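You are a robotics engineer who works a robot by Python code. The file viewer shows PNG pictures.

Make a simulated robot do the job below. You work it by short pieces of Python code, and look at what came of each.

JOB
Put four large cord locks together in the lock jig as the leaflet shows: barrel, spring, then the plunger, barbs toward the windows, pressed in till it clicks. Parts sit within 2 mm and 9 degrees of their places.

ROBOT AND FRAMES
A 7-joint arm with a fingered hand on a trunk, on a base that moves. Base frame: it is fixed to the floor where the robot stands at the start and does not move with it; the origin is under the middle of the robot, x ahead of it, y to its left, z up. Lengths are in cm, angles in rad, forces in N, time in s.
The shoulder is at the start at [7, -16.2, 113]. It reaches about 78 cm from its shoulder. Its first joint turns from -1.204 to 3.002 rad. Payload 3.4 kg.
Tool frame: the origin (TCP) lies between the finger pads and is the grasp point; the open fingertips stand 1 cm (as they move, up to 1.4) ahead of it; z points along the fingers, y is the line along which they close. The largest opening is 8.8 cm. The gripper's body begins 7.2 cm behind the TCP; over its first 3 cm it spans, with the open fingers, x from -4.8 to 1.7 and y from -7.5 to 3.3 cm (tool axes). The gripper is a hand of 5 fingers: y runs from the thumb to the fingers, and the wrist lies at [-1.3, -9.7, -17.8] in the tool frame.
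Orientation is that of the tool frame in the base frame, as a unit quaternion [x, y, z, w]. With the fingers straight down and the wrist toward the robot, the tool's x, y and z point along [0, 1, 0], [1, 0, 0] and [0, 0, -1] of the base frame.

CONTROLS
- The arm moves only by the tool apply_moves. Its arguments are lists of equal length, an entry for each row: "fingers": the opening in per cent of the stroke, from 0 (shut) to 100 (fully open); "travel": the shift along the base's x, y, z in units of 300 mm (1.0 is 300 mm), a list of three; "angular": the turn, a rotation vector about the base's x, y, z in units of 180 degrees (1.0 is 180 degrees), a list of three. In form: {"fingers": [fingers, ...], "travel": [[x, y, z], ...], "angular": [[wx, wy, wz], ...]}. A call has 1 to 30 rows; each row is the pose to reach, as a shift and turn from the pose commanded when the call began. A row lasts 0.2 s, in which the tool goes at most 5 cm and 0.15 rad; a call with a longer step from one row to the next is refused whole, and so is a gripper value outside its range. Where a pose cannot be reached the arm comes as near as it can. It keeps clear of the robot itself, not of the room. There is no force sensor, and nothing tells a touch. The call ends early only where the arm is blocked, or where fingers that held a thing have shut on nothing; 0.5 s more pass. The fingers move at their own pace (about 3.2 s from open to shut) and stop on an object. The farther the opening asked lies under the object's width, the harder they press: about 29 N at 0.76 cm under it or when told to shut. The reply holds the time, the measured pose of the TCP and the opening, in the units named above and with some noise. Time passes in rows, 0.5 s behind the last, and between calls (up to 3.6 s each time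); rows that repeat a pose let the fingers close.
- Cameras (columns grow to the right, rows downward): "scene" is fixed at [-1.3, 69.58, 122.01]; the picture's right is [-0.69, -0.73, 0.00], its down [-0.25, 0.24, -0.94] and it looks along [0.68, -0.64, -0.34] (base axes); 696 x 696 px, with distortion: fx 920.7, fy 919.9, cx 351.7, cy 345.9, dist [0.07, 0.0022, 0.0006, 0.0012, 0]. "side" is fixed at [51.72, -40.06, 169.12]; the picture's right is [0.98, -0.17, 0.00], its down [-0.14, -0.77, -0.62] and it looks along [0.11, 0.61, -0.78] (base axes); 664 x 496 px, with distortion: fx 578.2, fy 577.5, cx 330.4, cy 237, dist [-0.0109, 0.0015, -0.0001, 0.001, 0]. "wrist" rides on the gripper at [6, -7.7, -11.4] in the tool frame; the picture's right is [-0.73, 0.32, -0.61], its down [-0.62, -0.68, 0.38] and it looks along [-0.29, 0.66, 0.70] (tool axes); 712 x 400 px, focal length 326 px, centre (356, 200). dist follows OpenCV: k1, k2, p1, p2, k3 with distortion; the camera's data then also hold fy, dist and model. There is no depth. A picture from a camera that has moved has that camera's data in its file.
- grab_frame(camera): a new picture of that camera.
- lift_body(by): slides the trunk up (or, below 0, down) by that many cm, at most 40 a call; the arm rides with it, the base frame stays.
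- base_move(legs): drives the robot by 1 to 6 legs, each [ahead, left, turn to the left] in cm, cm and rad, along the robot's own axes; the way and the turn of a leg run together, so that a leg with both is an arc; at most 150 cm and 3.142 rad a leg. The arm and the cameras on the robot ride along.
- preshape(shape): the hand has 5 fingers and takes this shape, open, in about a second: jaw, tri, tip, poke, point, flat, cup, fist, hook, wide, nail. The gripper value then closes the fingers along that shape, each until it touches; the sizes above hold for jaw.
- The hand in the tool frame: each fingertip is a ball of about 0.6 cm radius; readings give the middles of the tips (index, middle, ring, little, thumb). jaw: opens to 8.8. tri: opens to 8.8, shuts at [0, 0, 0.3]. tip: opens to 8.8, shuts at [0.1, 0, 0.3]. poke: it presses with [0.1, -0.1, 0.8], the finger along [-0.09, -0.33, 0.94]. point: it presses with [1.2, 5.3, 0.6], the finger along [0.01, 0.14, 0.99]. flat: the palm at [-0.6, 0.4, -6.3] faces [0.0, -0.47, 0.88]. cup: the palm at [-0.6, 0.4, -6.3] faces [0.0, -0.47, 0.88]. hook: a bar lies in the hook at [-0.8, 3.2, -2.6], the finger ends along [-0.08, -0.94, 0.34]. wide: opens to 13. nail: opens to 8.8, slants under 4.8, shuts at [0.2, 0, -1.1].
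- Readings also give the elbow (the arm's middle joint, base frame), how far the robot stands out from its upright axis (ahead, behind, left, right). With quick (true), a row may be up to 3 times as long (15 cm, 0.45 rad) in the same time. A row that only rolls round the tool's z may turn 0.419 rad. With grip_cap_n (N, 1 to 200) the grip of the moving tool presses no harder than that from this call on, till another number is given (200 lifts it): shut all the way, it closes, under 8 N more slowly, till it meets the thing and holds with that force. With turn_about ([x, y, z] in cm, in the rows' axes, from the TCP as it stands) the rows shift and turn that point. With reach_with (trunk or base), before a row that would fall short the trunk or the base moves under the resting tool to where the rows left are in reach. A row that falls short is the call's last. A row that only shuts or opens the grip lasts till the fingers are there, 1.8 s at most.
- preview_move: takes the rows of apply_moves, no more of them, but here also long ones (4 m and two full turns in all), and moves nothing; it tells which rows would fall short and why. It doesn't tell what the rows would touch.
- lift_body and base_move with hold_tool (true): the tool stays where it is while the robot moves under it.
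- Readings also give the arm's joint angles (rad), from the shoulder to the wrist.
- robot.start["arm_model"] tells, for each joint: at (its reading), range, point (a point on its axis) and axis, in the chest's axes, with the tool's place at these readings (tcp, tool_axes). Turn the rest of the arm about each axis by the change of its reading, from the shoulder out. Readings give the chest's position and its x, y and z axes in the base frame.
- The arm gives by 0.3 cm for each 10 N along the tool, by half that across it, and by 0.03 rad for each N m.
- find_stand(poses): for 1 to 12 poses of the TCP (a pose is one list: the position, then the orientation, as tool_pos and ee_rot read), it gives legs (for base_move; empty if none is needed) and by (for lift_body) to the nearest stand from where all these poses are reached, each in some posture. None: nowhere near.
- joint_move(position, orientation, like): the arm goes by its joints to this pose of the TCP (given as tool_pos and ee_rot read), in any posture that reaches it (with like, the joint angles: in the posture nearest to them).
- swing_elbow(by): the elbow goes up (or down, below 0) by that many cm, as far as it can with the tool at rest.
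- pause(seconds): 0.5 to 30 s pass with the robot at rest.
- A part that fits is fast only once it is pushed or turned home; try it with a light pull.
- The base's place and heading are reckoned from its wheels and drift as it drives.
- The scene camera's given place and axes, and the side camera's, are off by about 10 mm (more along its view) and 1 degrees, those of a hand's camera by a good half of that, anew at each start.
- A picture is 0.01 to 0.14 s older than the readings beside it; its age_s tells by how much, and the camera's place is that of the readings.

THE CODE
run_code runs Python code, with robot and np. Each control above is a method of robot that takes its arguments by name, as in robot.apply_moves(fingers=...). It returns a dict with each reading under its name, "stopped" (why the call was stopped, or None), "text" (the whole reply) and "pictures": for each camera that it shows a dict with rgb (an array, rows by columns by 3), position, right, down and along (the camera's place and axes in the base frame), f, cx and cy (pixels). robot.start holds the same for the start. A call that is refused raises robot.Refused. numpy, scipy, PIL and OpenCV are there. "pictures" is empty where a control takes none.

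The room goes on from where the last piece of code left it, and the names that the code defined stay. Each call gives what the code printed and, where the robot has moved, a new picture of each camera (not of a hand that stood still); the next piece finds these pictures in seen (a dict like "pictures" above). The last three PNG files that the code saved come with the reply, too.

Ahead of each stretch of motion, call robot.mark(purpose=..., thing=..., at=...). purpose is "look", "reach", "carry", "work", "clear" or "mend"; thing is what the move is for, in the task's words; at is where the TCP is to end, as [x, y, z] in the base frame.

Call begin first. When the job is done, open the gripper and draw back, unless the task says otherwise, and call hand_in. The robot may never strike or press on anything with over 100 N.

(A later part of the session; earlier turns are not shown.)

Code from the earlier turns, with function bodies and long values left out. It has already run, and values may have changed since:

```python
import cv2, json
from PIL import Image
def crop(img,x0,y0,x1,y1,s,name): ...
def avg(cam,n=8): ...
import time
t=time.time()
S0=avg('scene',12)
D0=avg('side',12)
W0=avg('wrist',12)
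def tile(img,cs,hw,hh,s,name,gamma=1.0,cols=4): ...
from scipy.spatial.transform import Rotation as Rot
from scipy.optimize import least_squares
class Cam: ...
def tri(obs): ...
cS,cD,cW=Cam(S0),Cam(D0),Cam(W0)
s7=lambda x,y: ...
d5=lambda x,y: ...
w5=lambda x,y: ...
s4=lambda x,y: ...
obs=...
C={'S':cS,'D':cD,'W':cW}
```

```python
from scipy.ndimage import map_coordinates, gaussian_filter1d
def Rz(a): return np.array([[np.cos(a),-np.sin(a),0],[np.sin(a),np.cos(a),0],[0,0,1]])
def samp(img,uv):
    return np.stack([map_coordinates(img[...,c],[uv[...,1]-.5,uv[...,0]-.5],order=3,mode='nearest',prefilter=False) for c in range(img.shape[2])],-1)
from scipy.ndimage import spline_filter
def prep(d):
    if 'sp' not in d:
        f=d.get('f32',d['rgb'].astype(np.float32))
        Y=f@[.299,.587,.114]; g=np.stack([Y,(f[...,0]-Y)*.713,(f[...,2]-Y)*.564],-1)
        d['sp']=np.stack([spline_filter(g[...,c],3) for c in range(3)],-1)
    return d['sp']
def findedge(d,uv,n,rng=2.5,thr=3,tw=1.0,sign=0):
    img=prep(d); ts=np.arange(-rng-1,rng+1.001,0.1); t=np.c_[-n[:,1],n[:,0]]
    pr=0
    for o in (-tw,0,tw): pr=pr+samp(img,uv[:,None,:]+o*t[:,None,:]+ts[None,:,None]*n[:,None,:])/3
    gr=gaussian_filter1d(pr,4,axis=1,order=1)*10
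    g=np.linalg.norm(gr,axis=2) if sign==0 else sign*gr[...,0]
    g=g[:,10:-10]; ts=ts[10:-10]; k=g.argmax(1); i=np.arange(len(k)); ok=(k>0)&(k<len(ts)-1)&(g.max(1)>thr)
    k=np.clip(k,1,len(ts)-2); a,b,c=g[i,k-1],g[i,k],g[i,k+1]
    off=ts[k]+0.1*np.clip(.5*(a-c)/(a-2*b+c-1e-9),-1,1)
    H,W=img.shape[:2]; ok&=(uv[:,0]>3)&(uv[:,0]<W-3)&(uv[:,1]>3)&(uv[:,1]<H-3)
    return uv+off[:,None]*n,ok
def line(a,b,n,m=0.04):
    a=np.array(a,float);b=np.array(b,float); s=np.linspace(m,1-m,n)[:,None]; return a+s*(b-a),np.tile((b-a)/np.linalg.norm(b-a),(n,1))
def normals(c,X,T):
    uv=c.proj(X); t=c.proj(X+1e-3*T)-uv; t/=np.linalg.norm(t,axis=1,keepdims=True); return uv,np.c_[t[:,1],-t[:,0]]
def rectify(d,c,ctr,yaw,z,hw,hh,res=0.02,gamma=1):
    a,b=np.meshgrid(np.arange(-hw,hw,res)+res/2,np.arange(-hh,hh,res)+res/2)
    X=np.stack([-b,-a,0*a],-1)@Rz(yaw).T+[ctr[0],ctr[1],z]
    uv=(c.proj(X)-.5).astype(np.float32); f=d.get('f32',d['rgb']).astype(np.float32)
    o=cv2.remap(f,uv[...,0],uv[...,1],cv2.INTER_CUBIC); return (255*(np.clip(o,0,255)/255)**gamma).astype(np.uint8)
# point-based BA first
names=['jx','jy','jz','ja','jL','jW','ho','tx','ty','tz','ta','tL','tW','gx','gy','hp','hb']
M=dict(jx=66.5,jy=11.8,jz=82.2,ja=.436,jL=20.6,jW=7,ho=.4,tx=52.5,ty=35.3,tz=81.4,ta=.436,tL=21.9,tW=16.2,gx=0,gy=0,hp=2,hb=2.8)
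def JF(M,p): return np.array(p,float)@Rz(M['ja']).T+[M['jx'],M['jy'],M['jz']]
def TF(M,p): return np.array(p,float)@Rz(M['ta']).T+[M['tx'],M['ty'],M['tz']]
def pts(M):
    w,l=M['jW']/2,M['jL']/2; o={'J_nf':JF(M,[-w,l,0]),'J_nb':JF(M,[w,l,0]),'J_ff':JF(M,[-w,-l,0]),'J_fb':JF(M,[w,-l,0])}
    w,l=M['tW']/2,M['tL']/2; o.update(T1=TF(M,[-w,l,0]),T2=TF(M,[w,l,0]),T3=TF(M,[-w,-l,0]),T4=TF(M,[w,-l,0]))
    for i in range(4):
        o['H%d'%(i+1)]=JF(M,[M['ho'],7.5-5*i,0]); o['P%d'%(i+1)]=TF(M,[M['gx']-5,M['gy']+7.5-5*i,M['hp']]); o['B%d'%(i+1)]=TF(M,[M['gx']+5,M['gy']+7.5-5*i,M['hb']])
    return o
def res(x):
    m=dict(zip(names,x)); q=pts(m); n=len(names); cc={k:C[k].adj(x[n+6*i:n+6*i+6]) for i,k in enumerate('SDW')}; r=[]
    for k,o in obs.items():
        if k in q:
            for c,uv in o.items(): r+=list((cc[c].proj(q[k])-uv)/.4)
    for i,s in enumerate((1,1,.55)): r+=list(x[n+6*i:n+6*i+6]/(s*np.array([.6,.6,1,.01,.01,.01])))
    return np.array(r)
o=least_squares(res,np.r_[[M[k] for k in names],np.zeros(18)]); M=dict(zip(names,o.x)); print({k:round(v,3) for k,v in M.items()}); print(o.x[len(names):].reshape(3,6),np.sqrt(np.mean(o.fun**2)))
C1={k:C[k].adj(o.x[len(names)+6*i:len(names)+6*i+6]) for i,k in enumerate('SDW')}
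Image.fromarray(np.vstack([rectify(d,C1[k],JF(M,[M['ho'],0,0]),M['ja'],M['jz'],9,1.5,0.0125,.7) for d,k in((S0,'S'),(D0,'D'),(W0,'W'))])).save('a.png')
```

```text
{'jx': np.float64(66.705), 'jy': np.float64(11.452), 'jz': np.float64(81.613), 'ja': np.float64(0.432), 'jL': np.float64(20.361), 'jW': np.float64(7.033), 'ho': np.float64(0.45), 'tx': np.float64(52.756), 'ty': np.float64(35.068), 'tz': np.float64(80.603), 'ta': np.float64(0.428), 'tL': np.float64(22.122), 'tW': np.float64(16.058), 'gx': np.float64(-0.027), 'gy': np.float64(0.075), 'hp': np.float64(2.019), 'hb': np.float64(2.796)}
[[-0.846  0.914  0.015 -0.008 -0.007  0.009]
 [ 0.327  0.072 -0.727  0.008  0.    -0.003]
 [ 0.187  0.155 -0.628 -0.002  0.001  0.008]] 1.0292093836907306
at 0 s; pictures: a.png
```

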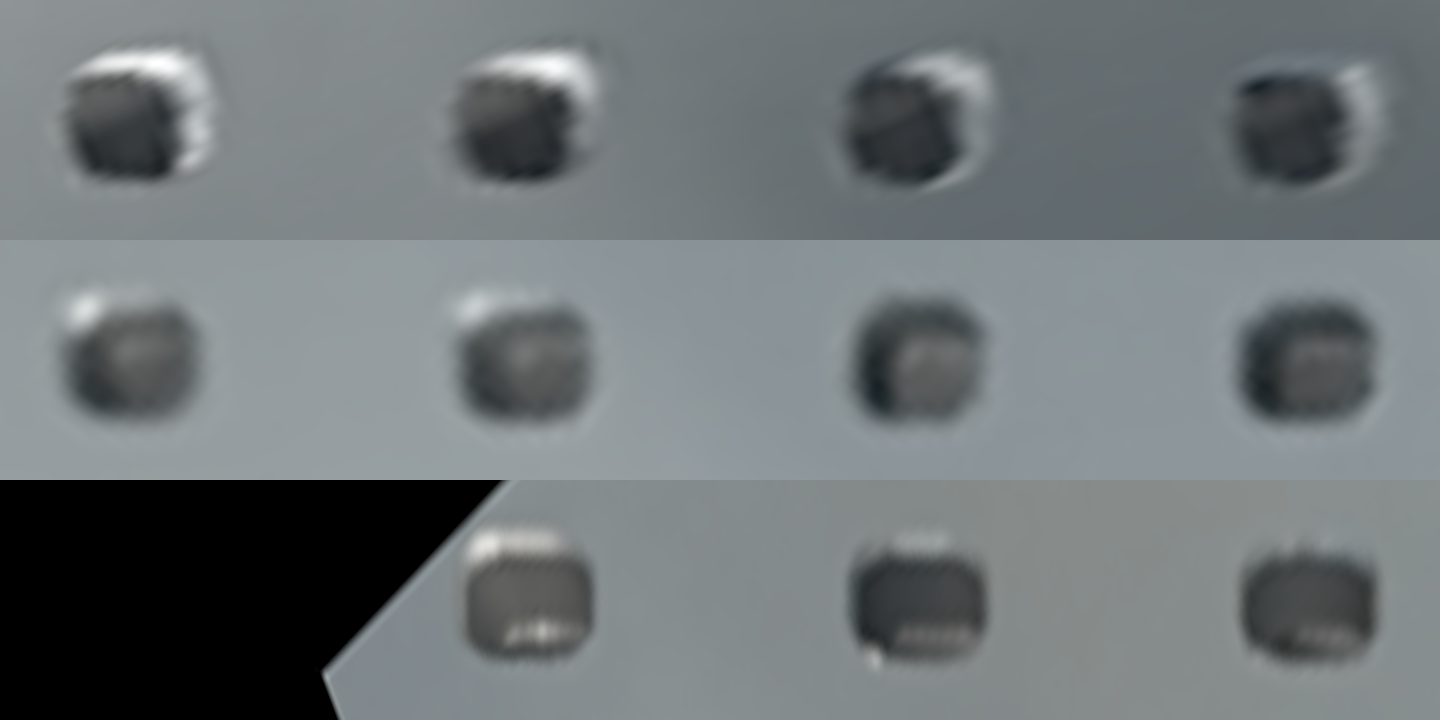

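```python
UP=np.array([0,0,1.])
def circ(ctr,r,c,a0,a1,n,ax=UP):
    # angles measured from the direction toward the camera (deg)
    v=c.p-ctr; e1=v-ax*(v@ax); e1/=np.linalg.norm(e1); e2=np.cross(ax,e1); a=np.radians(np.linspace(a0,a1,n))[:,None]
    return ctr+r*(np.cos(a)*e1+np.sin(a)*e2), -np.sin(a)*e1+np.cos(a)*e2
def sil(top,r,c,z0,z1,n,ax=UP,sides=(1,-1)):
    v=c.p-top; e1=v-ax*(v@ax); e1/=np.linalg.norm(e1); e2=np.cross(ax,e1); s=np.linspace(z0,z1,n)[:,None]
    return np.vstack([top+sg*r*e2-s*ax for sg in sides]),np.vstack([np.tile(sg*ax,(n,1)) for sg in sides])
def cat(L): return np.vstack([l[0] for l in L]),np.vstack([l[1] for l in L])
M.update(tbz=M['tz']-1.0,rh=.72,rs=.46,hh=.4,pitch=4.9)
def boxedges(F,m,w,l,n):
    a,b,c_,d=F(m,[-w,l,0]),F(m,[w,l,0]),F(m,[w,-l,0]),F(m,[-w,-l,0])
    return dict(left=line(a,b,int(n*w/l)+8),back=line(b,c_,n),right=line(c_,d,int(n*w/l)+8),front=line(d,a,n))
def model0(m,c,k):
    J=boxedges(JF,m,m['jW']/2,m['jL']/2,40); T=boxedges(TF,m,m['tW']/2,m['tL']/2,40); L=[]
    if k=='S': L+=list(J.values())+[T['left'],T['front'],T['right'],T['back']]
    if k=='D': L+=list(J.values())+[T['right'],T['back'],T['front'],T['left']]
    if k=='W': L+=[J['front'],J['back'],J['right']]
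    if k in 'SD':
        for i in range(4):
            t=TF(m,[m['gx']-5,m['gy']+7.5-5*i,m['hp']]); L+=[sil(t,m['rs'],c,1.15,1.35,2),sil(t,m['rh'],c,.15,.3,2)]
            if k=='S': L+=[circ(t,m['rh']-.03,c,110,250,7)]
    return cat(L)
def overlay(d,uv,uv2,box,s,name,gamma=.7):
    x0,y0,x1,y1=box; f=d.get('f32',d['rgb']).astype(np.float32)[y0:y1,x0:x1]
    a=np.clip(cv2.resize(255*(np.clip(f,0,255)/255)**gamma,None,fx=s,fy=s,interpolation=cv2.INTER_CUBIC),0,255).astype(np.uint8)
    for U,col in((uv,(0,255,0)),(uv2,(255,0,255))):
        if U is None: continue
        for u in U:
            if np.all(np.abs(u)<5000): cv2.circle(a,(int((u[0]-x0)*s),int((u[1]-y0)*s)),1 if s<6 else 2,col,-1)
    if name: Image.fromarray(a).save(name)
    return a
names=['jx','jy','jz','ja','jL','jW','tx','ty','tz','ta','tL','tW','gx','gy','hp','rh','rs']; n=len(names)
x=np.r_[[M[k] for k in names],o.x[-18:]]; IM={'S':S0,'D':D0,'W':W0}
def unp(x): return {**M,**dict(zip(names,x))},{k:C[k].adj(x[n+6*i:n+6*i+6]) for i,k in enumerate('SDW')}
for it in range(3):
    m,cc=unp(x); E={}
    for k in 'SDW':
        X,T=model0(m,cc[k],k); uv,nn=normals(cc[k],X,T); e,ok=findedge(IM[k],uv,nn,1.8); E[k]=(e,nn,ok)
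    def res(x):
        m,cc=unp(x); r=[]
        for k in 'SDW':
            e,nn,ok=E[k]; r+=list((((cc[k].proj(model0(m,cc[k],k)[0])-e)*nn).sum(1))[ok]/.4)
        for i,s in enumerate((1,1,.55)): r+=list(x[n+6*i:n+6*i+6]/(s*np.array([.6,.6,1,.01,.01,.01])))
        return np.array(r)
    o2=least_squares(res,x,loss='soft_l1'); x=o2.x
m,cc=unp(x); print({k:round(float(v),3) for k,v in m.items()}); print(x[n:].reshape(3,6),np.median(np.abs(o2.fun))*.4)
M=m; C1=cc
overlay(S0,cc['S'].proj(model0(m,cc['S'],'S')[0]),E['S'][0][E['S'][2]],(10,360,390,690),4,'a.png')
overlay(D0,cc['D'].proj(model0(m,cc['D'],'D')[0]),E['D'][0][E['D'][2]],(190,150,430,370),5,'b.png')
```

```text
Traceback (most recent call last):
  File "code6", line 47, in <module>
    o2=least_squares(res,x,loss='soft_l1'); x=o2.x
  File "code6", line 44, in res
    e,nn,ok=E[k]; r+=list((((cc[k].proj(model0(m,cc[k],k)[0])-e)*nn).sum(1))[ok]/.4)
                             ~~~~~~~~~~~~~~~~~~~~~~~~~~~~~~~~^~
ValueError: operands could not be broadcast together with shapes (338,2) (336,2)
at 0 s; pictures: none, as the robot has not moved
```

```python
def boxedges(F,m,w,l,n):
    a,b,c_,d=F(m,[-w,l,0]),F(m,[w,l,0]),F(m,[w,-l,0]),F(m,[-w,-l,0]); n2=n//2 if F is JF else n*3//4
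    return dict(left=line(a,b,n2),back=line(b,c_,n),right=line(c_,d,n2),front=line(d,a,n))
for it in range(3):
    m,cc=unp(x); E={}
    for k in 'SDW':
        X,T=model0(m,cc[k],k); uv,nn=normals(cc[k],X,T); e,ok=findedge(IM[k],uv,nn,1.8); E[k]=(e,nn,ok)
    o2=least_squares(res,x,loss='soft_l1'); x=o2.x
m,cc=unp(x); print({k:round(float(v),3) for k,v in m.items()}); print(x[n:].reshape(3,6),np.median(np.abs(o2.fun))*.4)
M=m; C1=cc; xBA0=x.copy()
overlay(S0,cc['S'].proj(model0(m,cc['S'],'S')[0]),E['S'][0][E['S'][2]],(10,360,390,690),4,'a.png')
overlay(D0,cc['D'].proj(model0(m,cc['D'],'D')[0]),E['D'][0][E['D'][2]],(190,150,430,370),5,'b.png')
```

```text
{'jx': 66.452, 'jy': 11.109, 'jz': 82.368, 'ja': 0.428, 'jL': 20.004, 'jW': 7.004, 'ho': 0.45, 'tx': 52.715, 'ty': 34.36, 'tz': 81.361, 'ta': 0.43, 'tL': 21.994, 'tW': 16.006, 'gx': 0.006, 'gy': 0.032, 'hp': 1.983, 'hb': 2.796, 'tbz': 79.603, 'rh': 0.701, 'rs': 0.462, 'hh': 0.4, 'pitch': 4.9}
[[-0.181 -0.041  0.682 -0.005 -0.005  0.011]
 [-0.02   0.26   0.376  0.007 -0.002 -0.002]
 [ 0.003 -0.007 -0.389 -0.003 -0.001  0.003]] 0.07640545125202805
at 0 s; pictures: a.png, b.png
```

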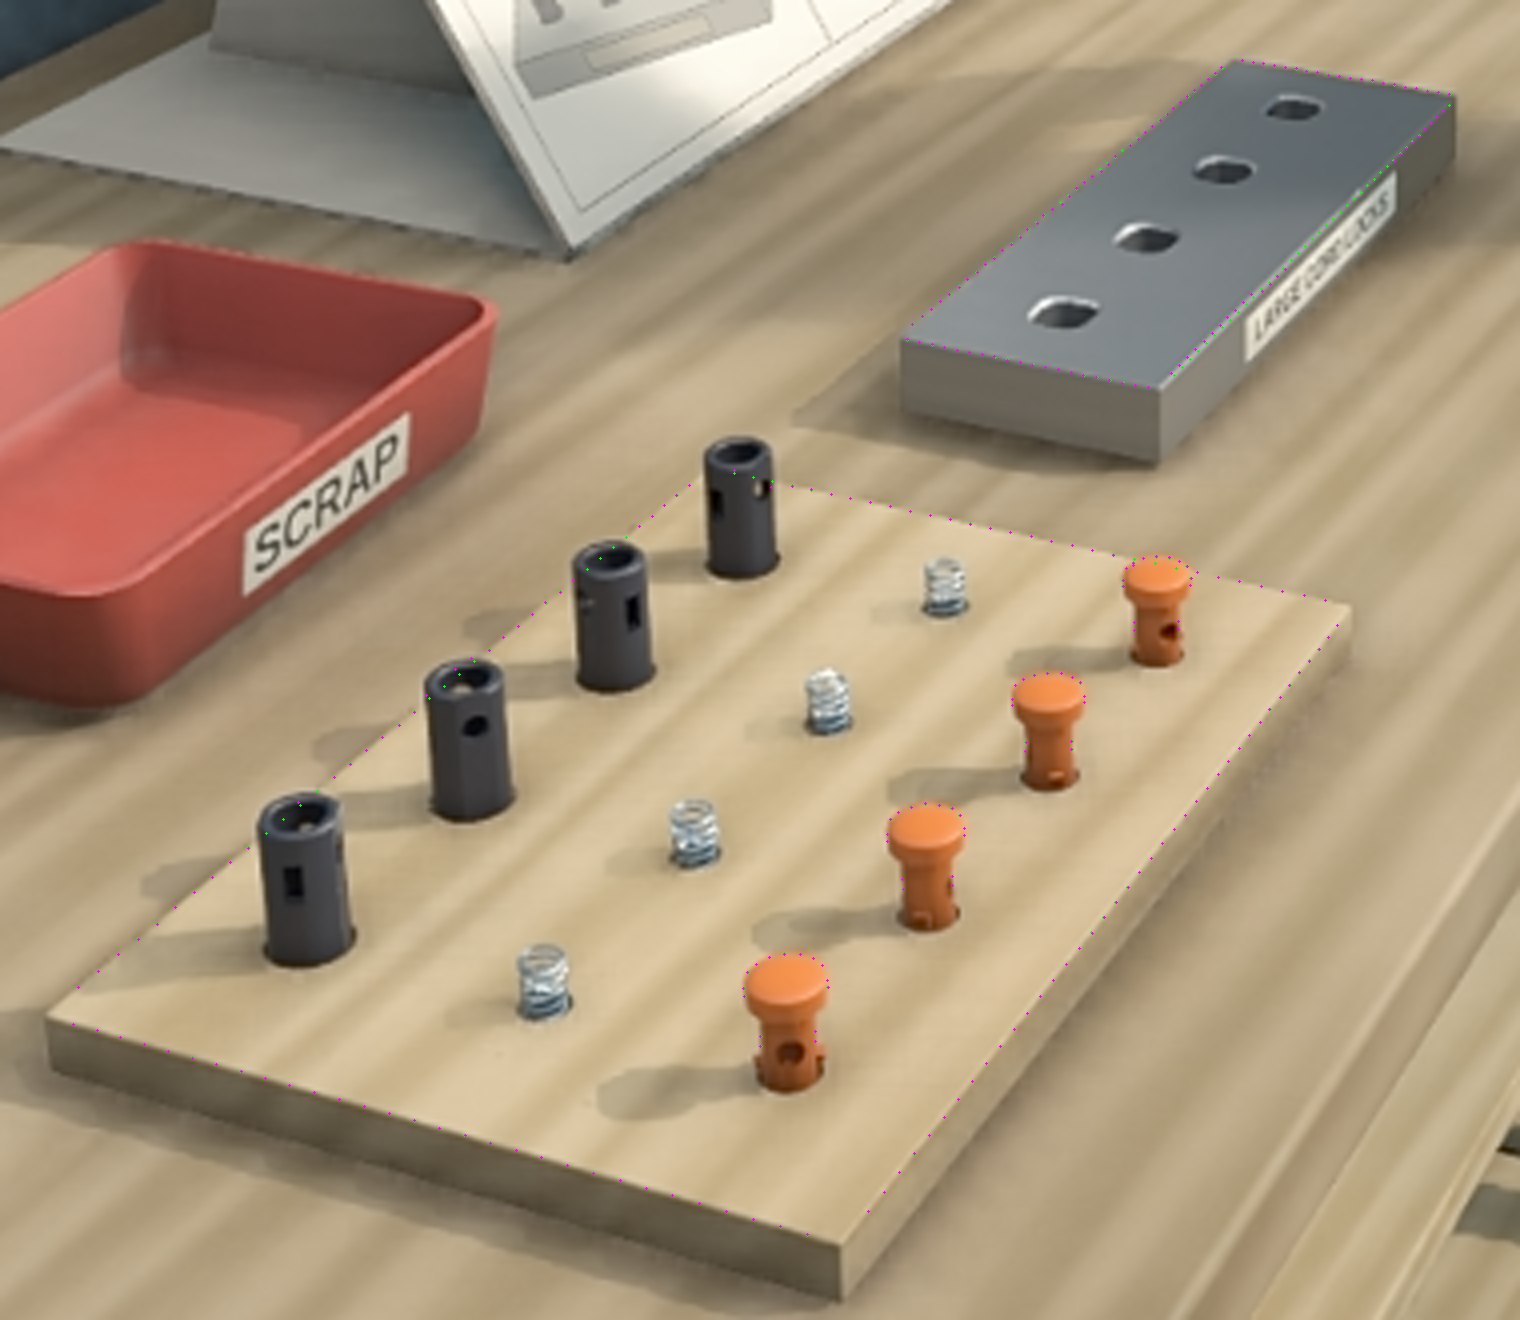

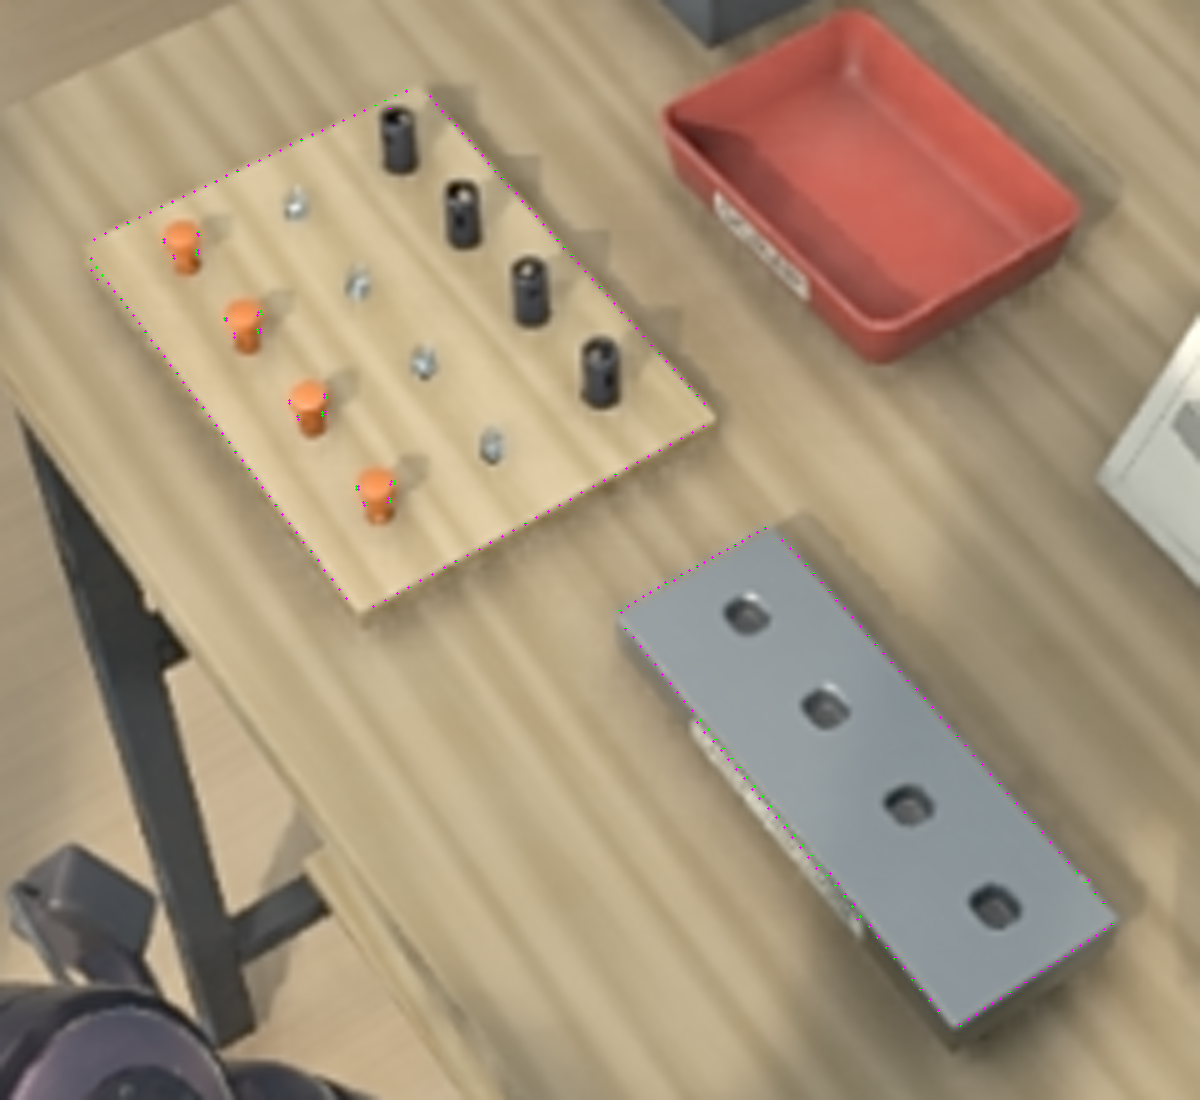

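```python
def fit(views,model,x0,prior=None,rngs=(2.0,1.5,1.2),sig=.3,thr=3):
    x=np.array(x0,float)
    for rg in rngs:
        E=[]
        for d,c,k in views:
            X,T=model(x,c,k); uv,nn=normals(c,X,T); e,ok=findedge(d,uv,nn,rg,thr,tw=.6); E.append((e,nn,ok))
        def rs(x):
            r=[]
            for (d,c,k),(e,nn,ok) in zip(views,E): r+=list((((c.proj(model(x,c,k)[0])-e)*nn).sum(1))[ok]/sig)
            if prior is not None: r+=list((x-np.array(x0))/np.array(prior))
            return np.array(r)
        o=least_squares(rs,x,loss='soft_l1',x_scale='jac'); x=o.x
    try: sd=np.sqrt(np.diag(np.linalg.inv(o.jac.T@o.jac)))
    except: sd=None
    return x,sd,E
def unwrap(d,c,top,r,h,ax=UP,span=80,gamma=.5,a_mid=None):
    v=c.p-top; a0=np.degrees(np.arctan2(v[1],v[0])) if a_mid is None else a_mid; a0=round(a0/10)*10
    A=np.radians(np.arange(a0-span,a0+span,.25)+.125); Z=np.arange(0,h,r*np.radians(.25))
    e1=np.array([1,0,0])-ax*ax[0]; e1/=np.linalg.norm(e1); e2=np.cross(ax,e1)
    X=top+r*(np.cos(A)[None,:,None]*e1+np.sin(A)[None,:,None]*e2)-Z[:,None,None]*ax
    uv=(c.proj(X)-.5).astype(np.float32); o=cv2.remap(d['f32'].astype(np.float32),uv[...,0],uv[...,1],cv2.INTER_CUBIC); o=(255*(np.clip(o,0,255)/255)**gamma).astype(np.uint8)
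    for a in range(a0-span,a0+span,10):
        xx=int((a-a0+span)*4); cv2.line(o,(xx,0),(xx,14),(0,255,0),1)
        if a%20==0: cv2.putText(o,str(a),(xx-12,30),0,.5,(0,255,0),1)
    return o
def front(d,c,top,hw,z0,z1,res=.01,gamma=.5,off=0):
    # picture resampled on the upright plane through the axis, facing the camera
    v=c.p-top; e1=np.array([v[0],v[1],0]); e1/=np.linalg.norm(e1); e2=np.cross(UP,e1)
    a,b=np.meshgrid(np.arange(-hw,hw,res)+res/2,np.arange(z0,z1,res)+res/2); X=top+off*e1+a[...,None]*e2-b[...,None]*UP
    uv=(c.proj(X)-.5).astype(np.float32); o=cv2.remap(d['f32'].astype(np.float32),uv[...,0],uv[...,1],cv2.INTER_CUBIC); return (255*(np.clip(o,0,255)/255)**gamma).astype(np.uint8)
V=[(S0,C1['S'],'S'),(D0,C1['D'],'D')]
Bt=[];Pt=[]
for i in range(4):
    def mb(x,c,k):
        t=TF(M,x[:3]); return cat([sil(t,x[3],c,.3,2.2,10),circ(t,x[3]-.03,c,120,240,7)])
    x_,sd,_=fit(V,mb,[5,7.5-5*i,2.8,.72],[.3,.3,.3,.1]); print('B',i+1,x_,sd); Bt.append(TF(M,x_[:3]))
for i in range(4):
    def mp(x,c,k):
        t=TF(M,x[:3]); return cat([sil(t,.7,c,.1,.3,3),circ(t,.67,c,110,250,9)])
    x_,sd,_=fit(V,mp,[-5,7.5-5*i,2.0],[.3,.3,.3]); print('P',i+1,x_,sd); Pt.append(TF(M,x_[:3]))
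for t in Bt+Pt:
    print([round(float(np.degrees(np.arctan2(*(C1[k].p-t)[1::-1]))),1) for k in 'SD'],end=' ')
U=[unwrap(S0,C1['S'],t,.72,1.7) for t in Bt]; Image.fromarray(np.vstack([np.hstack(U[:2]),np.hstack(U[2:])])).save('a.png')
U=[unwrap(S0,C1['S'],t-[0,0,.8],.46,1.25,gamma=.7) for t in Pt]; Image.fromarray(np.vstack([np.hstack(U[:2]),np.hstack(U[2:])])).save('b.png')
Image.fromarray(np.hstack([front(S0,C1['S'],TF(M,[0,7.5-5*i,0]),1,-2,.6,.005,.8) for i in range(4)])).save('c.png')
```

```text
B 1 [5.038 7.492 2.705 0.724] [0.01  0.012 0.015 0.005]
B 2 [5.022 2.513 2.716 0.732] [0.011 0.015 0.016 0.005]
B 3 [ 5.033 -2.503  2.709  0.737] [0.009 0.014 0.017 0.005]
B 4 [ 5.022 -7.5    2.727  0.731] [0.009 0.013 0.017 0.005]
P 1 [-4.99   7.532  1.986] [0.013 0.018 0.016]
P 2 [-4.996  2.528  1.981] [0.013 0.019 0.016]
P 3 [-4.995 -2.472  1.978] [0.012 0.02  0.016]
P 4 [-4.993 -7.501  1.977] [0.013 0.02  0.015]
[154.7, -91.7] [151.8, -93.3] [149.3, -95.1] [147.0, -97.1] [146.6, -85.2] [144.0, -86.5] [141.8, -88.0] [139.9, -89.6]
at 0 s; pictures: a.png, b.png, c.png
```

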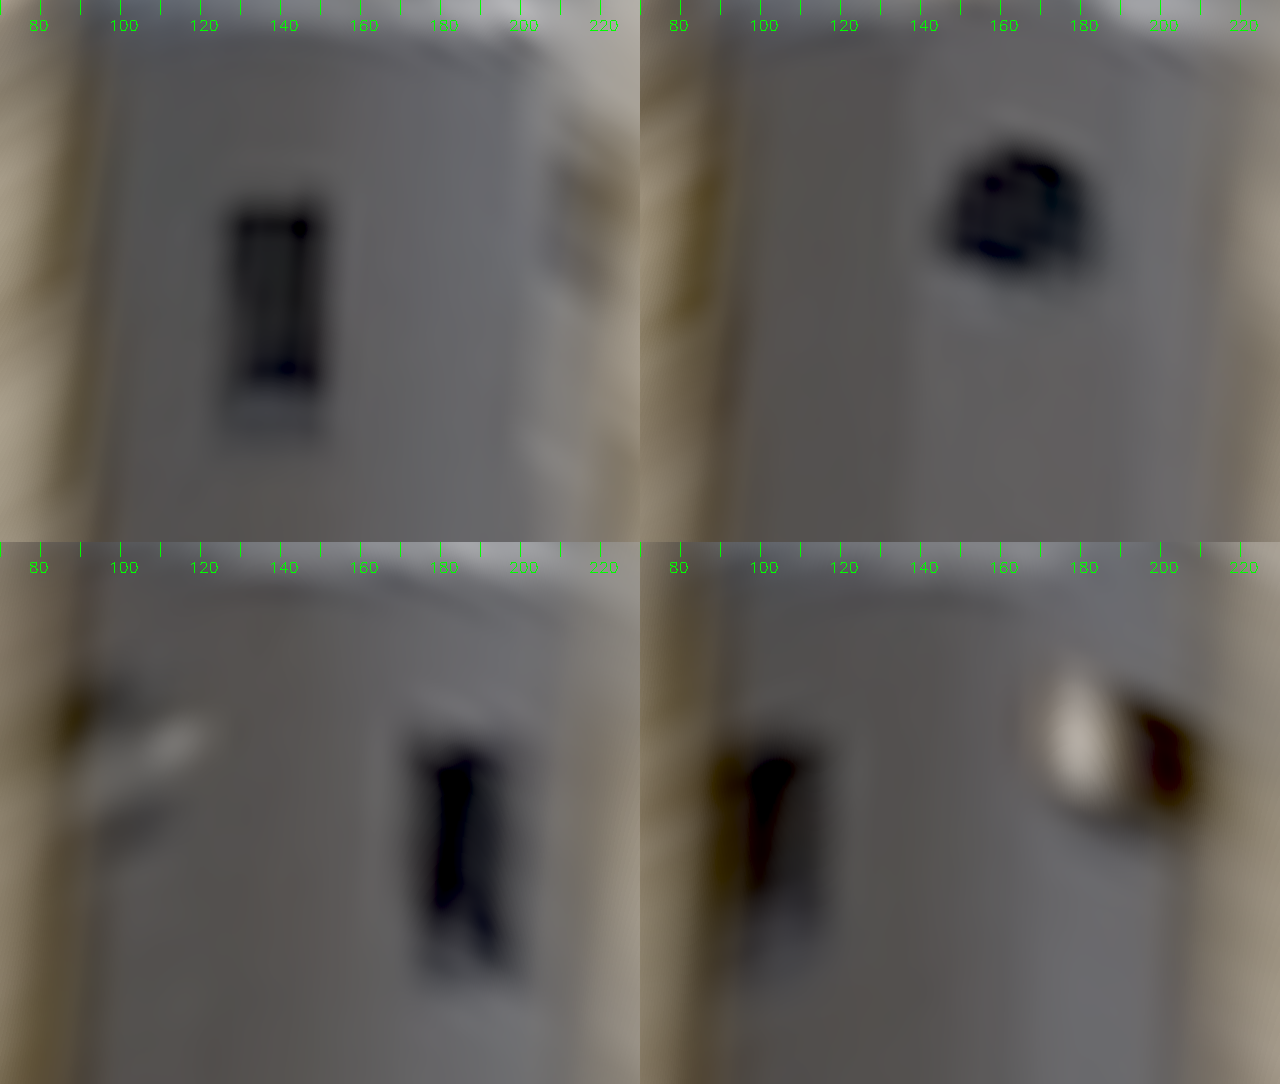

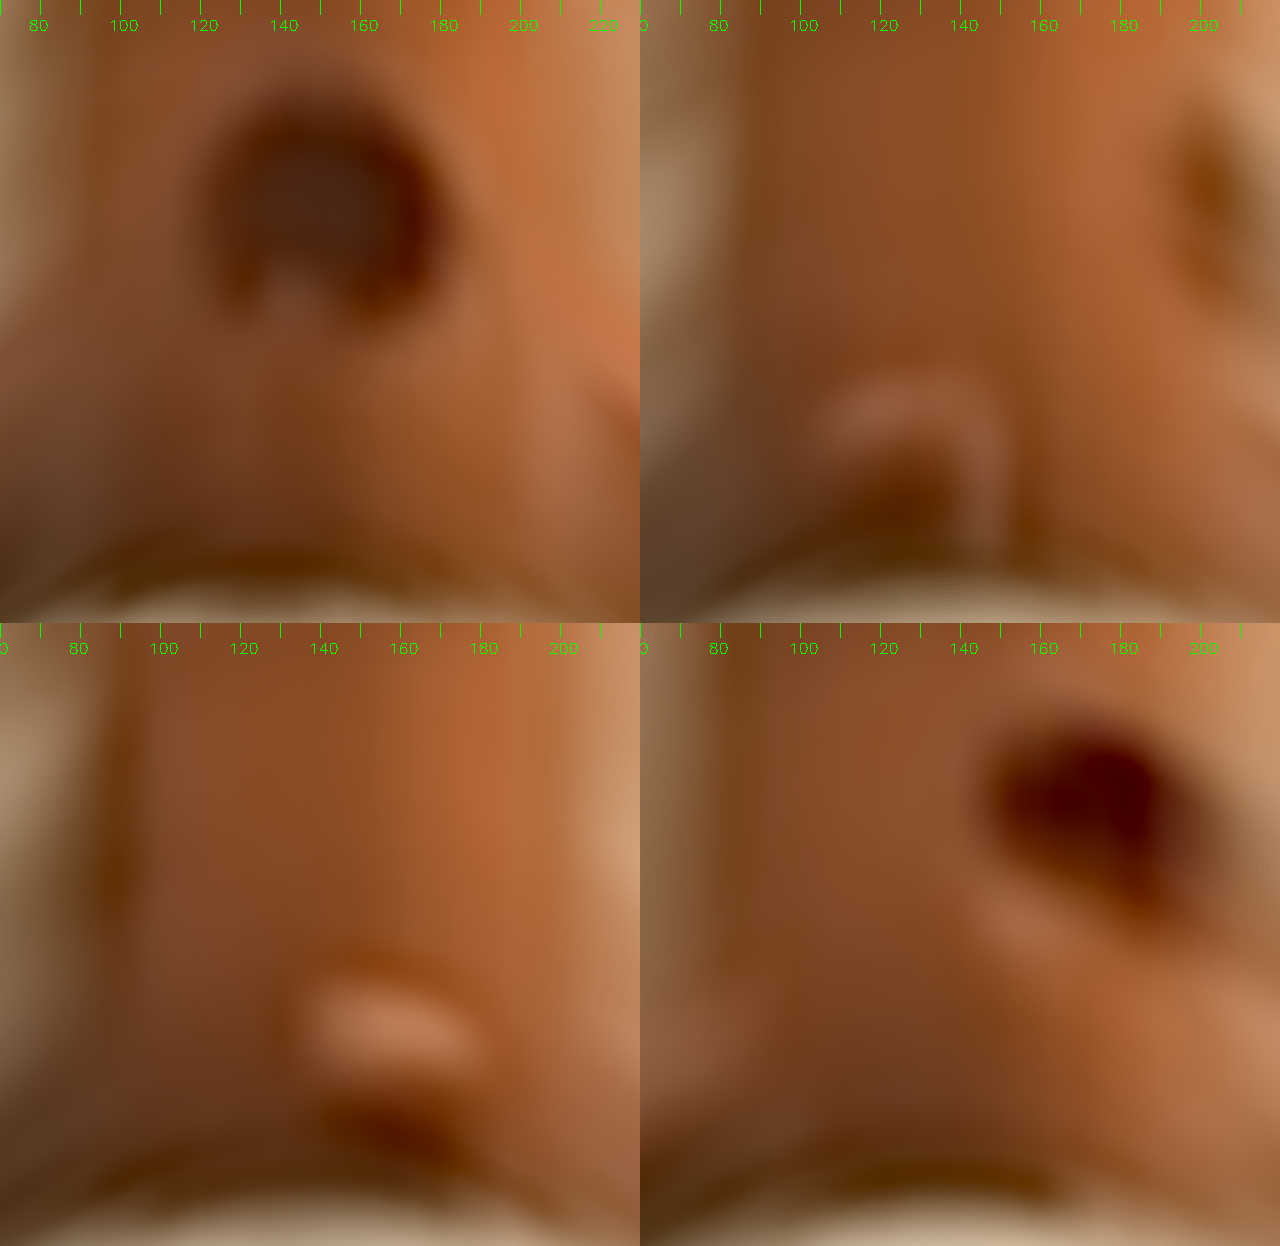

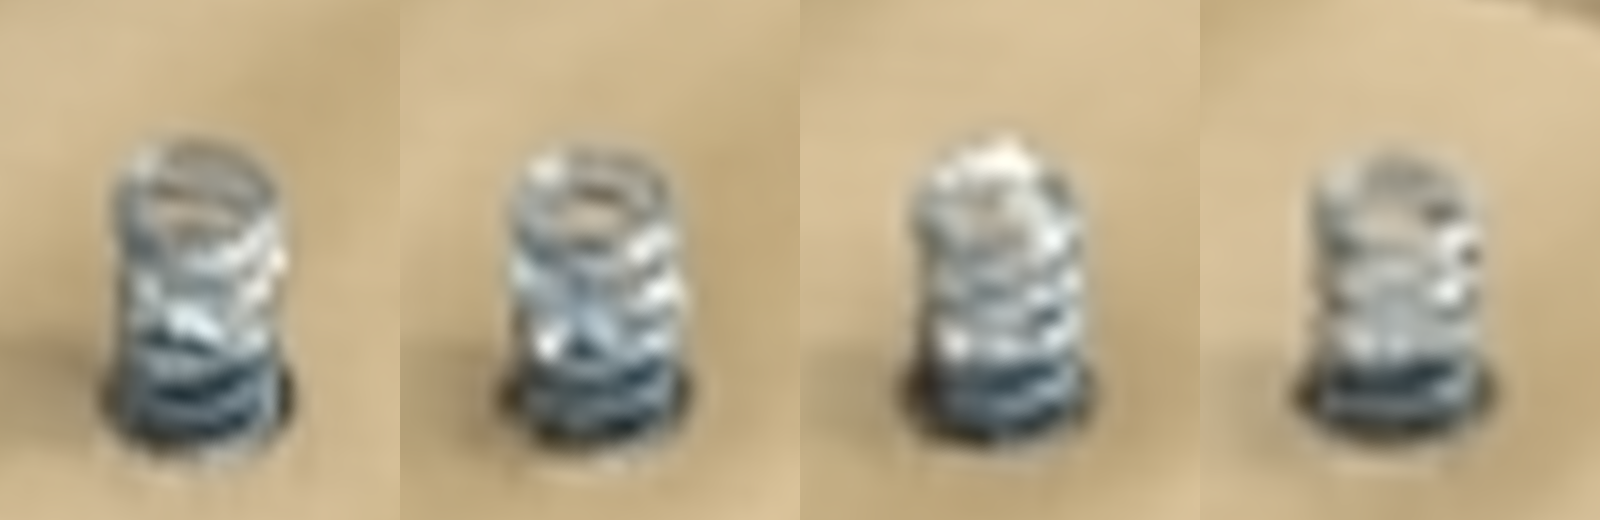

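```python
AM=robot.start['arm_model']; q0=np.array(AM['at']); QR=np.array(AM['range']); AP=np.array(AM['point']); AA=np.array(AM['axis']); AA/=np.linalg.norm(AA,axis=1,keepdims=True)
def fk(q,jac=False):
    R=np.eye(3);t=np.zeros(3);ax=[];pp=[]
    for i in range(7):
        ax.append(R@AA[i]);pp.append(R@AP[i]+t)
        Ri=cv2.Rodrigues(AA[i]*(q[i]-q0[i]))[0]; t=t+R@(AP[i]-Ri@AP[i]); R=R@Ri
    p=R@AM['tcp']+t; Rt=R@np.array(AM['tool_axes']).T
    if jac: 
        ax=np.array(ax);pp=np.array(pp); return p,Rt,np.vstack([np.cross(ax,p-pp).T,ax.T*30]),pp
    return p,Rt
R0=np.array([[0,1,0],[1,0,0],[0,0,-1.]]).T
def RT(deg): return Rz(np.radians(deg))@R0
def ik(p,R,q,it=60):
    q=q.copy()
    for k in range(it):
        pc,Rc,J,pp=fk(q,True); e=np.r_[p-pc,30*cv2.Rodrigues(R@Rc.T)[0].ravel()]
        Jp=J.T@np.linalg.inv(J@J.T+1*np.eye(6)); g=1/np.maximum(q-QR[:,0],.03)**2-1/np.maximum(QR[:,1]-q,.03)**2
        dn=(np.eye(7)-np.linalg.pinv(J)@J)@g*.02; dn*=min(1,.08/(np.abs(dn).max()+1e-9))
        dq=Jp@e+(dn if k<it-6 else 0); q=np.clip(q+dq*min(1,.3/(np.abs(dq).max()+1e-9)),QR[:,0],QR[:,1])
    return q,np.linalg.norm(e),min((q-QR[:,0]).min(),(QR[:,1]-q).min()),pp
YAW=np.degrees(M['ja'])
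Hs=[JF(M,[.5,(1.5-i)*4.8,0]) for i in range(4)]
yB=[48,-16,95,12]; yP=[-30,41,65,-6]
tg=[(Bt[i],yB[i]) for i in range(4)]+[(Pt[i],yP[i]) for i in range(4)]+[(Hs[0]+[0,0,2],YAW),(Hs[3]+[0,0,2],YAW),(Hs[3]+[0,0,8],YAW)]
e1=C1['D'].onz(np.array([164.,186]),80.3); e2=C1['S'].onz(np.array([553.,309]),80.3); nrm=np.array([np.cos(M['ja']),np.sin(M['ja']),0]); print('edge',e1,e2,e1@nrm,e2@nrm)
out=[]
for hd in (0,.43):
  for dn in (0,7,14):
    for dl in (15,25,35):
      for cz in (113,123,133):
        b=Rz(M['ja'])@[dn,dl,0]+[0,0,cz]; mg=[]
        for p,yw in tg:
            q,e,mm,_=ik(Rz(-hd)@(p-b),Rz(-hd)@RT(yw),q0,40); mg.append(mm if e<.3 else -e/10)
        out.append((min(mg),hd,dn,dl,cz,b[:2].round(1),np.round(mg,2)))
out.sort(key=lambda a:-a[0])
for a in out[:14]: print(*a)
print(robot.find_stand(poses=[list(p)+list(Rot.from_matrix(RT(y)).as_quat()) for p,y in tg])['text'])
```

```text
edge [32.24  47.272 80.3  ] [ 74.357 -44.011  80.3  ] 48.960718505782374 49.36290028521219
0.14524561479743126 0.43 7 15 123 [ 0.1 16.6] [0.66 0.25 0.49 0.44 0.15 0.44 0.77 0.2  0.71 0.89 0.77]
0.1134019742930823 0.43 7 15 113 [ 0.1 16.6] [0.55 0.22 0.47 0.38 0.11 0.4  0.62 0.16 0.55 0.68 0.56]
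0.1037517182082196 0 14 25 113 [ 2.4 28.6] [0.54 0.25 0.37 0.45 0.1  0.47 0.66 0.26 0.62 0.6  0.53]
0.09177353465419236 0.43 7 25 113 [-4.  25.6] [0.6  0.25 0.36 0.45 0.09 0.47 0.69 0.22 0.65 0.61 0.52]
0.0914362790236245 0.43 14 15 133 [ 6.5 19.5] [0.68 0.23 0.69 0.44 0.09 0.46 0.89 0.15 0.83 0.48 1.05]
0.07949275528988009 0.43 14 15 123 [ 6.5 19.5] [0.52 0.19 0.67 0.33 0.08 0.29 0.56 0.1  0.63 0.95 0.81]
0.07918609865538073 0.43 14 25 113 [ 2.4 28.6] [0.52 0.2  0.49 0.37 0.08 0.26 0.41 0.13 0.65 0.73 0.58]
0.06564695479495031 0.43 14 25 123 [ 2.4 28.6] [0.62 0.21 0.56 0.45 0.07 0.47 0.62 0.16 0.87 0.88 0.82]
0.05727341021252963 0.43 14 15 113 [ 6.5 19.5] [0.47 0.15 0.58 0.3  0.09 0.29 0.35 0.06 0.48 0.71 0.56]
-0.07317468986320867 0 14 25 123 [ 2.4 28.6] [ 0.48  0.24  0.35  0.51  0.06  0.51  0.78  0.25  0.77 -0.07  0.6 ]
-0.10275886916036459 0.43 14 35 113 [-1.8 37.7] [ 0.61  0.21  0.36  0.5   0.06  0.34  0.59  0.24  0.75 -0.1   0.28]
-0.1847926485692861 0.43 7 25 123 [-4.  25.6] [ 0.73  0.29  0.34  0.56  0.16  0.58  0.89  0.27  0.86 -0.18  0.47]
-0.1951739251099395 0.43 14 25 133 [ 2.4 28.6] [ 0.83  0.27  0.54  0.64  0.09  0.67  0.88  0.25  1.02 -0.2   0.69]
-0.22395481698847625 0.43 0 15 113 [-6.2 13.6] [ 0.54  0.24 -0.22  0.46  0.15  0.49  0.67  0.26  0.6   0.59  0.54]
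legs: [[7.5, 22.5, 0.0], [0.0, 0.0, 0.262]]
by: 0.0
at 0 s; pictures: scene, wrist, side
```

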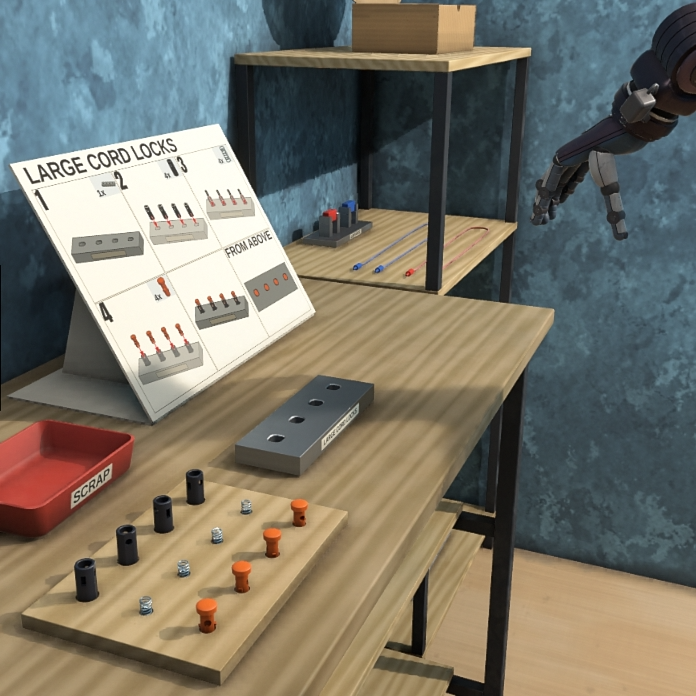

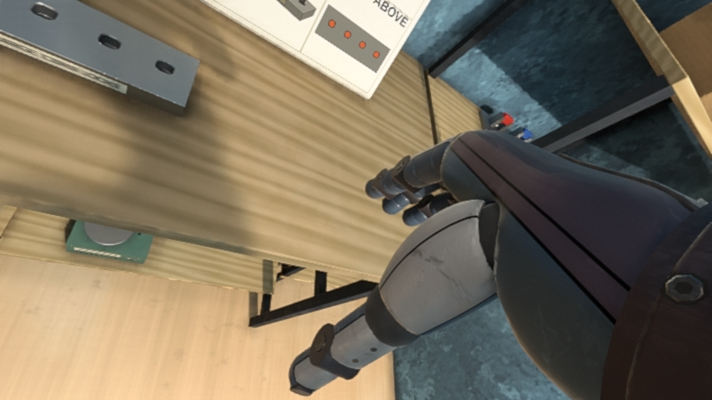

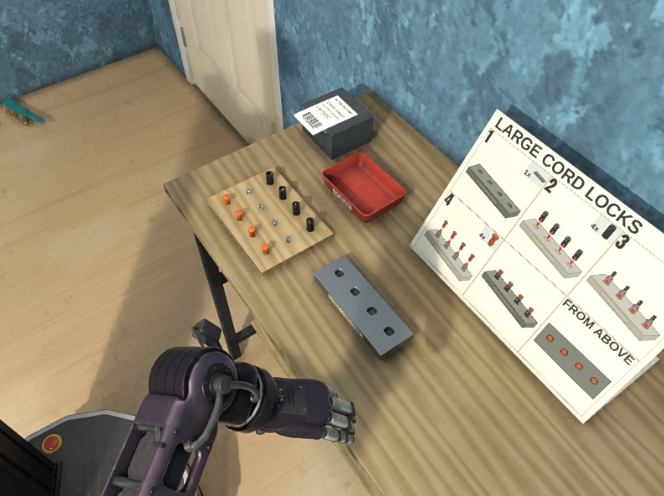

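```python
out=[]
for hd in (.25,.43,.6):
  for dn in (6,9,12):
    for dl in (13,17,21):
      for cz in (118,123):
        b=Rz(M['ja'])@[dn,dl,0]+[0,0,cz]; mg=[];qs=[]
        for p,yw in tg:
            q,e,mm,_=ik(Rz(-hd)@(p-b),Rz(-hd)@RT(yw),q0,40); mg.append(mm if e<.3 else -e/10); qs.append(q)
        out.append((min(mg),hd,dn,dl,cz,b[:2].round(1),np.round(mg,2),np.array(qs)))
out.sort(key=lambda a:-a[0])
for a in out[:22]: print(*a[:-1],a[-1][:,3].min().round(2))
print([a[-1] for a in out if a[1:5]==(.43,9,17,123)][0])
```

```text
0.16132723813115613 0.43 6 21 123 [-3.3 21.6] [0.71 0.28 0.36 0.52 0.16 0.53 0.85 0.25 0.81 0.39 0.72] 0.42
0.15625245698603063 0.43 6 17 123 [-1.6 18. ] [0.69 0.26 0.42 0.47 0.16 0.48 0.8  0.22 0.75 0.75 0.76] 0.53
0.14112698173476712 0.6 6 17 123 [-1.6 18. ] [0.67 0.25 0.52 0.46 0.14 0.46 0.79 0.19 0.79 0.89 0.84] 0.86
0.14099367298805277 0.6 6 21 123 [-3.3 21.6] [0.7  0.27 0.47 0.51 0.14 0.53 0.81 0.22 0.88 0.62 0.8 ] 0.66
0.13756732547393735 0.25 9 21 123 [-0.5 22.8] [0.6  0.26 0.38 0.49 0.14 0.5  0.8  0.24 0.77 0.52 0.71] 0.47
0.13515339047690134 0.25 9 21 118 [-0.5 22.8] [0.62 0.25 0.41 0.45 0.14 0.46 0.72 0.23 0.67 0.72 0.63] 0.75
0.13301702007876015 0.43 9 17 123 [ 1.1 19.2] [0.63 0.24 0.54 0.42 0.13 0.42 0.76 0.18 0.72 0.91 0.79] 0.91
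0.13279957432219502 0.43 6 13 123 [ 0.1 14.3] [0.58 0.25 0.46 0.44 0.13 0.44 0.75 0.21 0.68 0.88 0.75] 0.55
0.13249652620323538 0.43 9 21 123 [-0.5 22.8] [0.66 0.25 0.49 0.47 0.13 0.47 0.78 0.2  0.8  0.77 0.77] 0.81
0.13211127557184632 0.6 6 17 118 [-1.6 18. ] [0.59 0.23 0.51 0.41 0.13 0.41 0.67 0.17 0.69 0.86 0.72] 1.03
0.13198795866691615 0.43 6 21 118 [-3.3 21.6] [0.63 0.26 0.39 0.46 0.13 0.47 0.75 0.23 0.71 0.7  0.64] 0.73
0.1316037910521599 0.43 9 13 123 [ 2.8 15.6] [0.61 0.23 0.57 0.39 0.13 0.38 0.71 0.15 0.65 0.9  0.76] 0.92
0.13050696222472524 0.6 6 13 118 [ 0.1 14.3] [0.57 0.22 0.54 0.38 0.13 0.38 0.66 0.17 0.62 0.85 0.7 ] 1.05
0.12932600005143535 0.6 6 21 118 [-3.3 21.6] [0.62 0.24 0.46 0.45 0.13 0.46 0.69 0.19 0.76 0.81 0.7 ] 0.87
0.12877824325287346 0.43 6 17 118 [-1.6 18. ] [0.61 0.25 0.44 0.43 0.13 0.44 0.71 0.21 0.66 0.78 0.66] 0.79
0.12446744324180736 0.6 9 13 123 [ 2.8 15.6] [0.58 0.22 0.64 0.37 0.12 0.35 0.66 0.14 0.68 1.   0.85] 1.13
0.12415481413017782 0.43 9 13 118 [ 2.8 15.6] [0.55 0.21 0.55 0.37 0.12 0.36 0.63 0.18 0.57 0.78 0.65] 1.08
0.12252828803893734 0.6 9 17 123 [ 1.1 19.2] [0.61 0.22 0.61 0.41 0.12 0.4  0.66 0.15 0.77 1.02 0.89] 1.11
0.1167979842749185 0.6 9 21 123 [-0.5 22.8] [0.65 0.23 0.56 0.46 0.12 0.47 0.68 0.18 0.87 0.88 0.87] 0.92
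0.11608195868313587 0.25 12 21 118 [ 2.2 24.1] [0.58 0.23 0.49 0.41 0.12 0.41 0.65 0.19 0.65 0.76 0.65] 1.04
0.11537650528320409 0.43 12 13 118 [ 5.5 16.8] [0.5  0.2  0.61 0.33 0.12 0.31 0.52 0.12 0.53 0.79 0.66] 1.29
0.11386128958233233 0.43 6 13 118 [ 0.1 14.3] [0.59 0.23 0.47 0.41 0.11 0.41 0.67 0.2  0.6  0.77 0.65] 0.8
[[ 1.122  0.364 -1.589  1.288  0.73  -0.784  0.827]
 [ 1.439  0.104 -2.206  1.173  1.02  -1.174  2.133]
 [ 1.094  0.479 -1.396  0.907  1.857 -0.878 -1.085]
 [ 1.197  0.611 -1.733  1.441  0.587 -0.99   1.48 ]
 [ 1.558 -0.127 -2.433  1.422  1.304 -1.268  2.679]
 [ 1.079  0.634 -1.712  1.819  0.41  -0.996  1.294]
 [ 1.01   0.819 -1.574  1.749  0.8   -0.642  0.492]
 [ 1.476  0.549 -2.282  1.837  0.603 -1.233  2.3  ]
 [ 1.03   0.922 -1.479  1.435  0.765 -0.692  0.874]
 [ 0.993  1.003 -1.391  1.023  1.451 -0.501  0.029]
 [ 1.109  1.104 -1.402  1.191  1.383 -0.626  0.141]]
at 0 s; pictures: none, as the robot has not moved
```

```python
robot.mark(purpose="reach",thing="first barrel",at=[round(float(v),1) for v in Bt[0]])
r=robot.base_move(legs=[[5.3,19.0,0.43]]); print(r['text'])
r=robot.lift_body(by=8,hold_tool=True); print(r['text'])
r=robot.preshape(shape='tip'); print(r['text'])
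last=r
```

```text
t: 2.1
tool_pos: [54.95, 28.18, 100.64]
ee_rot: [0.536, 0.844, 0.001, -0.002]
finger_gap: 8.8
shape: jaw
fingertips: [[0.51, 4.94, 0.2], [-0.9, 4.97, 0.28], [-2.31, 4.94, -0.02], [-3.62, 4.86, -1.56], [-0.07, -4.96, 0.12]]
joint angles: [1.642, 0.86, -1.466, 1.97, 1.096, -1.412, 1.129]
elbow: [43.54, -2.88, 115.11]
trunk travel left (down, up): [-61.6, 32.4]
robot x, y, heading: [0.88, 19.34, 0.437]
stands out: [59.2, 26.1, 26.1, 44.3]
chest position: [1.04, 18.93, 112.93]
chest axes: [[0.906, 0.4234, -0.001], [-0.4234, 0.906, 0.0011], [0.0014, -0.0006, 1.0]]
t: 4.0
tool_pos: [54.89, 28.07, 100.6]
ee_rot: [0.536, 0.844, 0.001, -0.002]
finger_gap: 8.8
shape: jaw
fingertips: [[0.51, 4.94, 0.2], [-0.9, 4.97, 0.28], [-2.31, 4.94, -0.02], [-3.62, 4.86, -1.56], [-0.07, -4.96, 0.12]]
joint angles: [1.466, 0.869, -1.534, 1.986, 0.895, -1.295, 1.206]
elbow: [43.03, -3.03, 119.15]
trunk travel left (down, up): [-69.6, 24.4]
robot x, y, heading: [0.88, 19.35, 0.437]
stands out: [59.2, 26.1, 26.1, 44.3]
chest position: [1.08, 18.97, 121.13]
chest axes: [[0.906, 0.4233, -0.0008], [-0.4233, 0.906, 0.0017], [0.0014, -0.0012, 1.0]]
t: 4.9
tool_pos: [54.93, 28.08, 100.64]
ee_rot: [0.537, 0.843, -0.001, -0.001]
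finger_gap: 8.59
shape: tip
fingertips: [[0.01, 4.76, 0.26], [-0.85, -0.34, -3.81], [-2.05, -0.59, -4.28], [-3.14, -0.84, -4.76], [-0.07, -4.96, 0.12]]
joint angles: [1.468, 0.869, -1.534, 1.986, 0.897, -1.295, 1.204]
elbow: [43.03, -3.03, 119.15]
trunk travel left (down, up): [-69.6, 24.4]
robot x, y, heading: [0.88, 19.35, 0.437]
stands out: [58.4, 26.1, 26.1, 44.3]
chest position: [1.08, 18.97, 121.12]
chest axes: [[0.906, 0.4233, -0.0008], [-0.4233, 0.906, 0.0017], [0.0014, -0.0012, 1.0]]
at 5 s; pictures: scene, wrist, side
```

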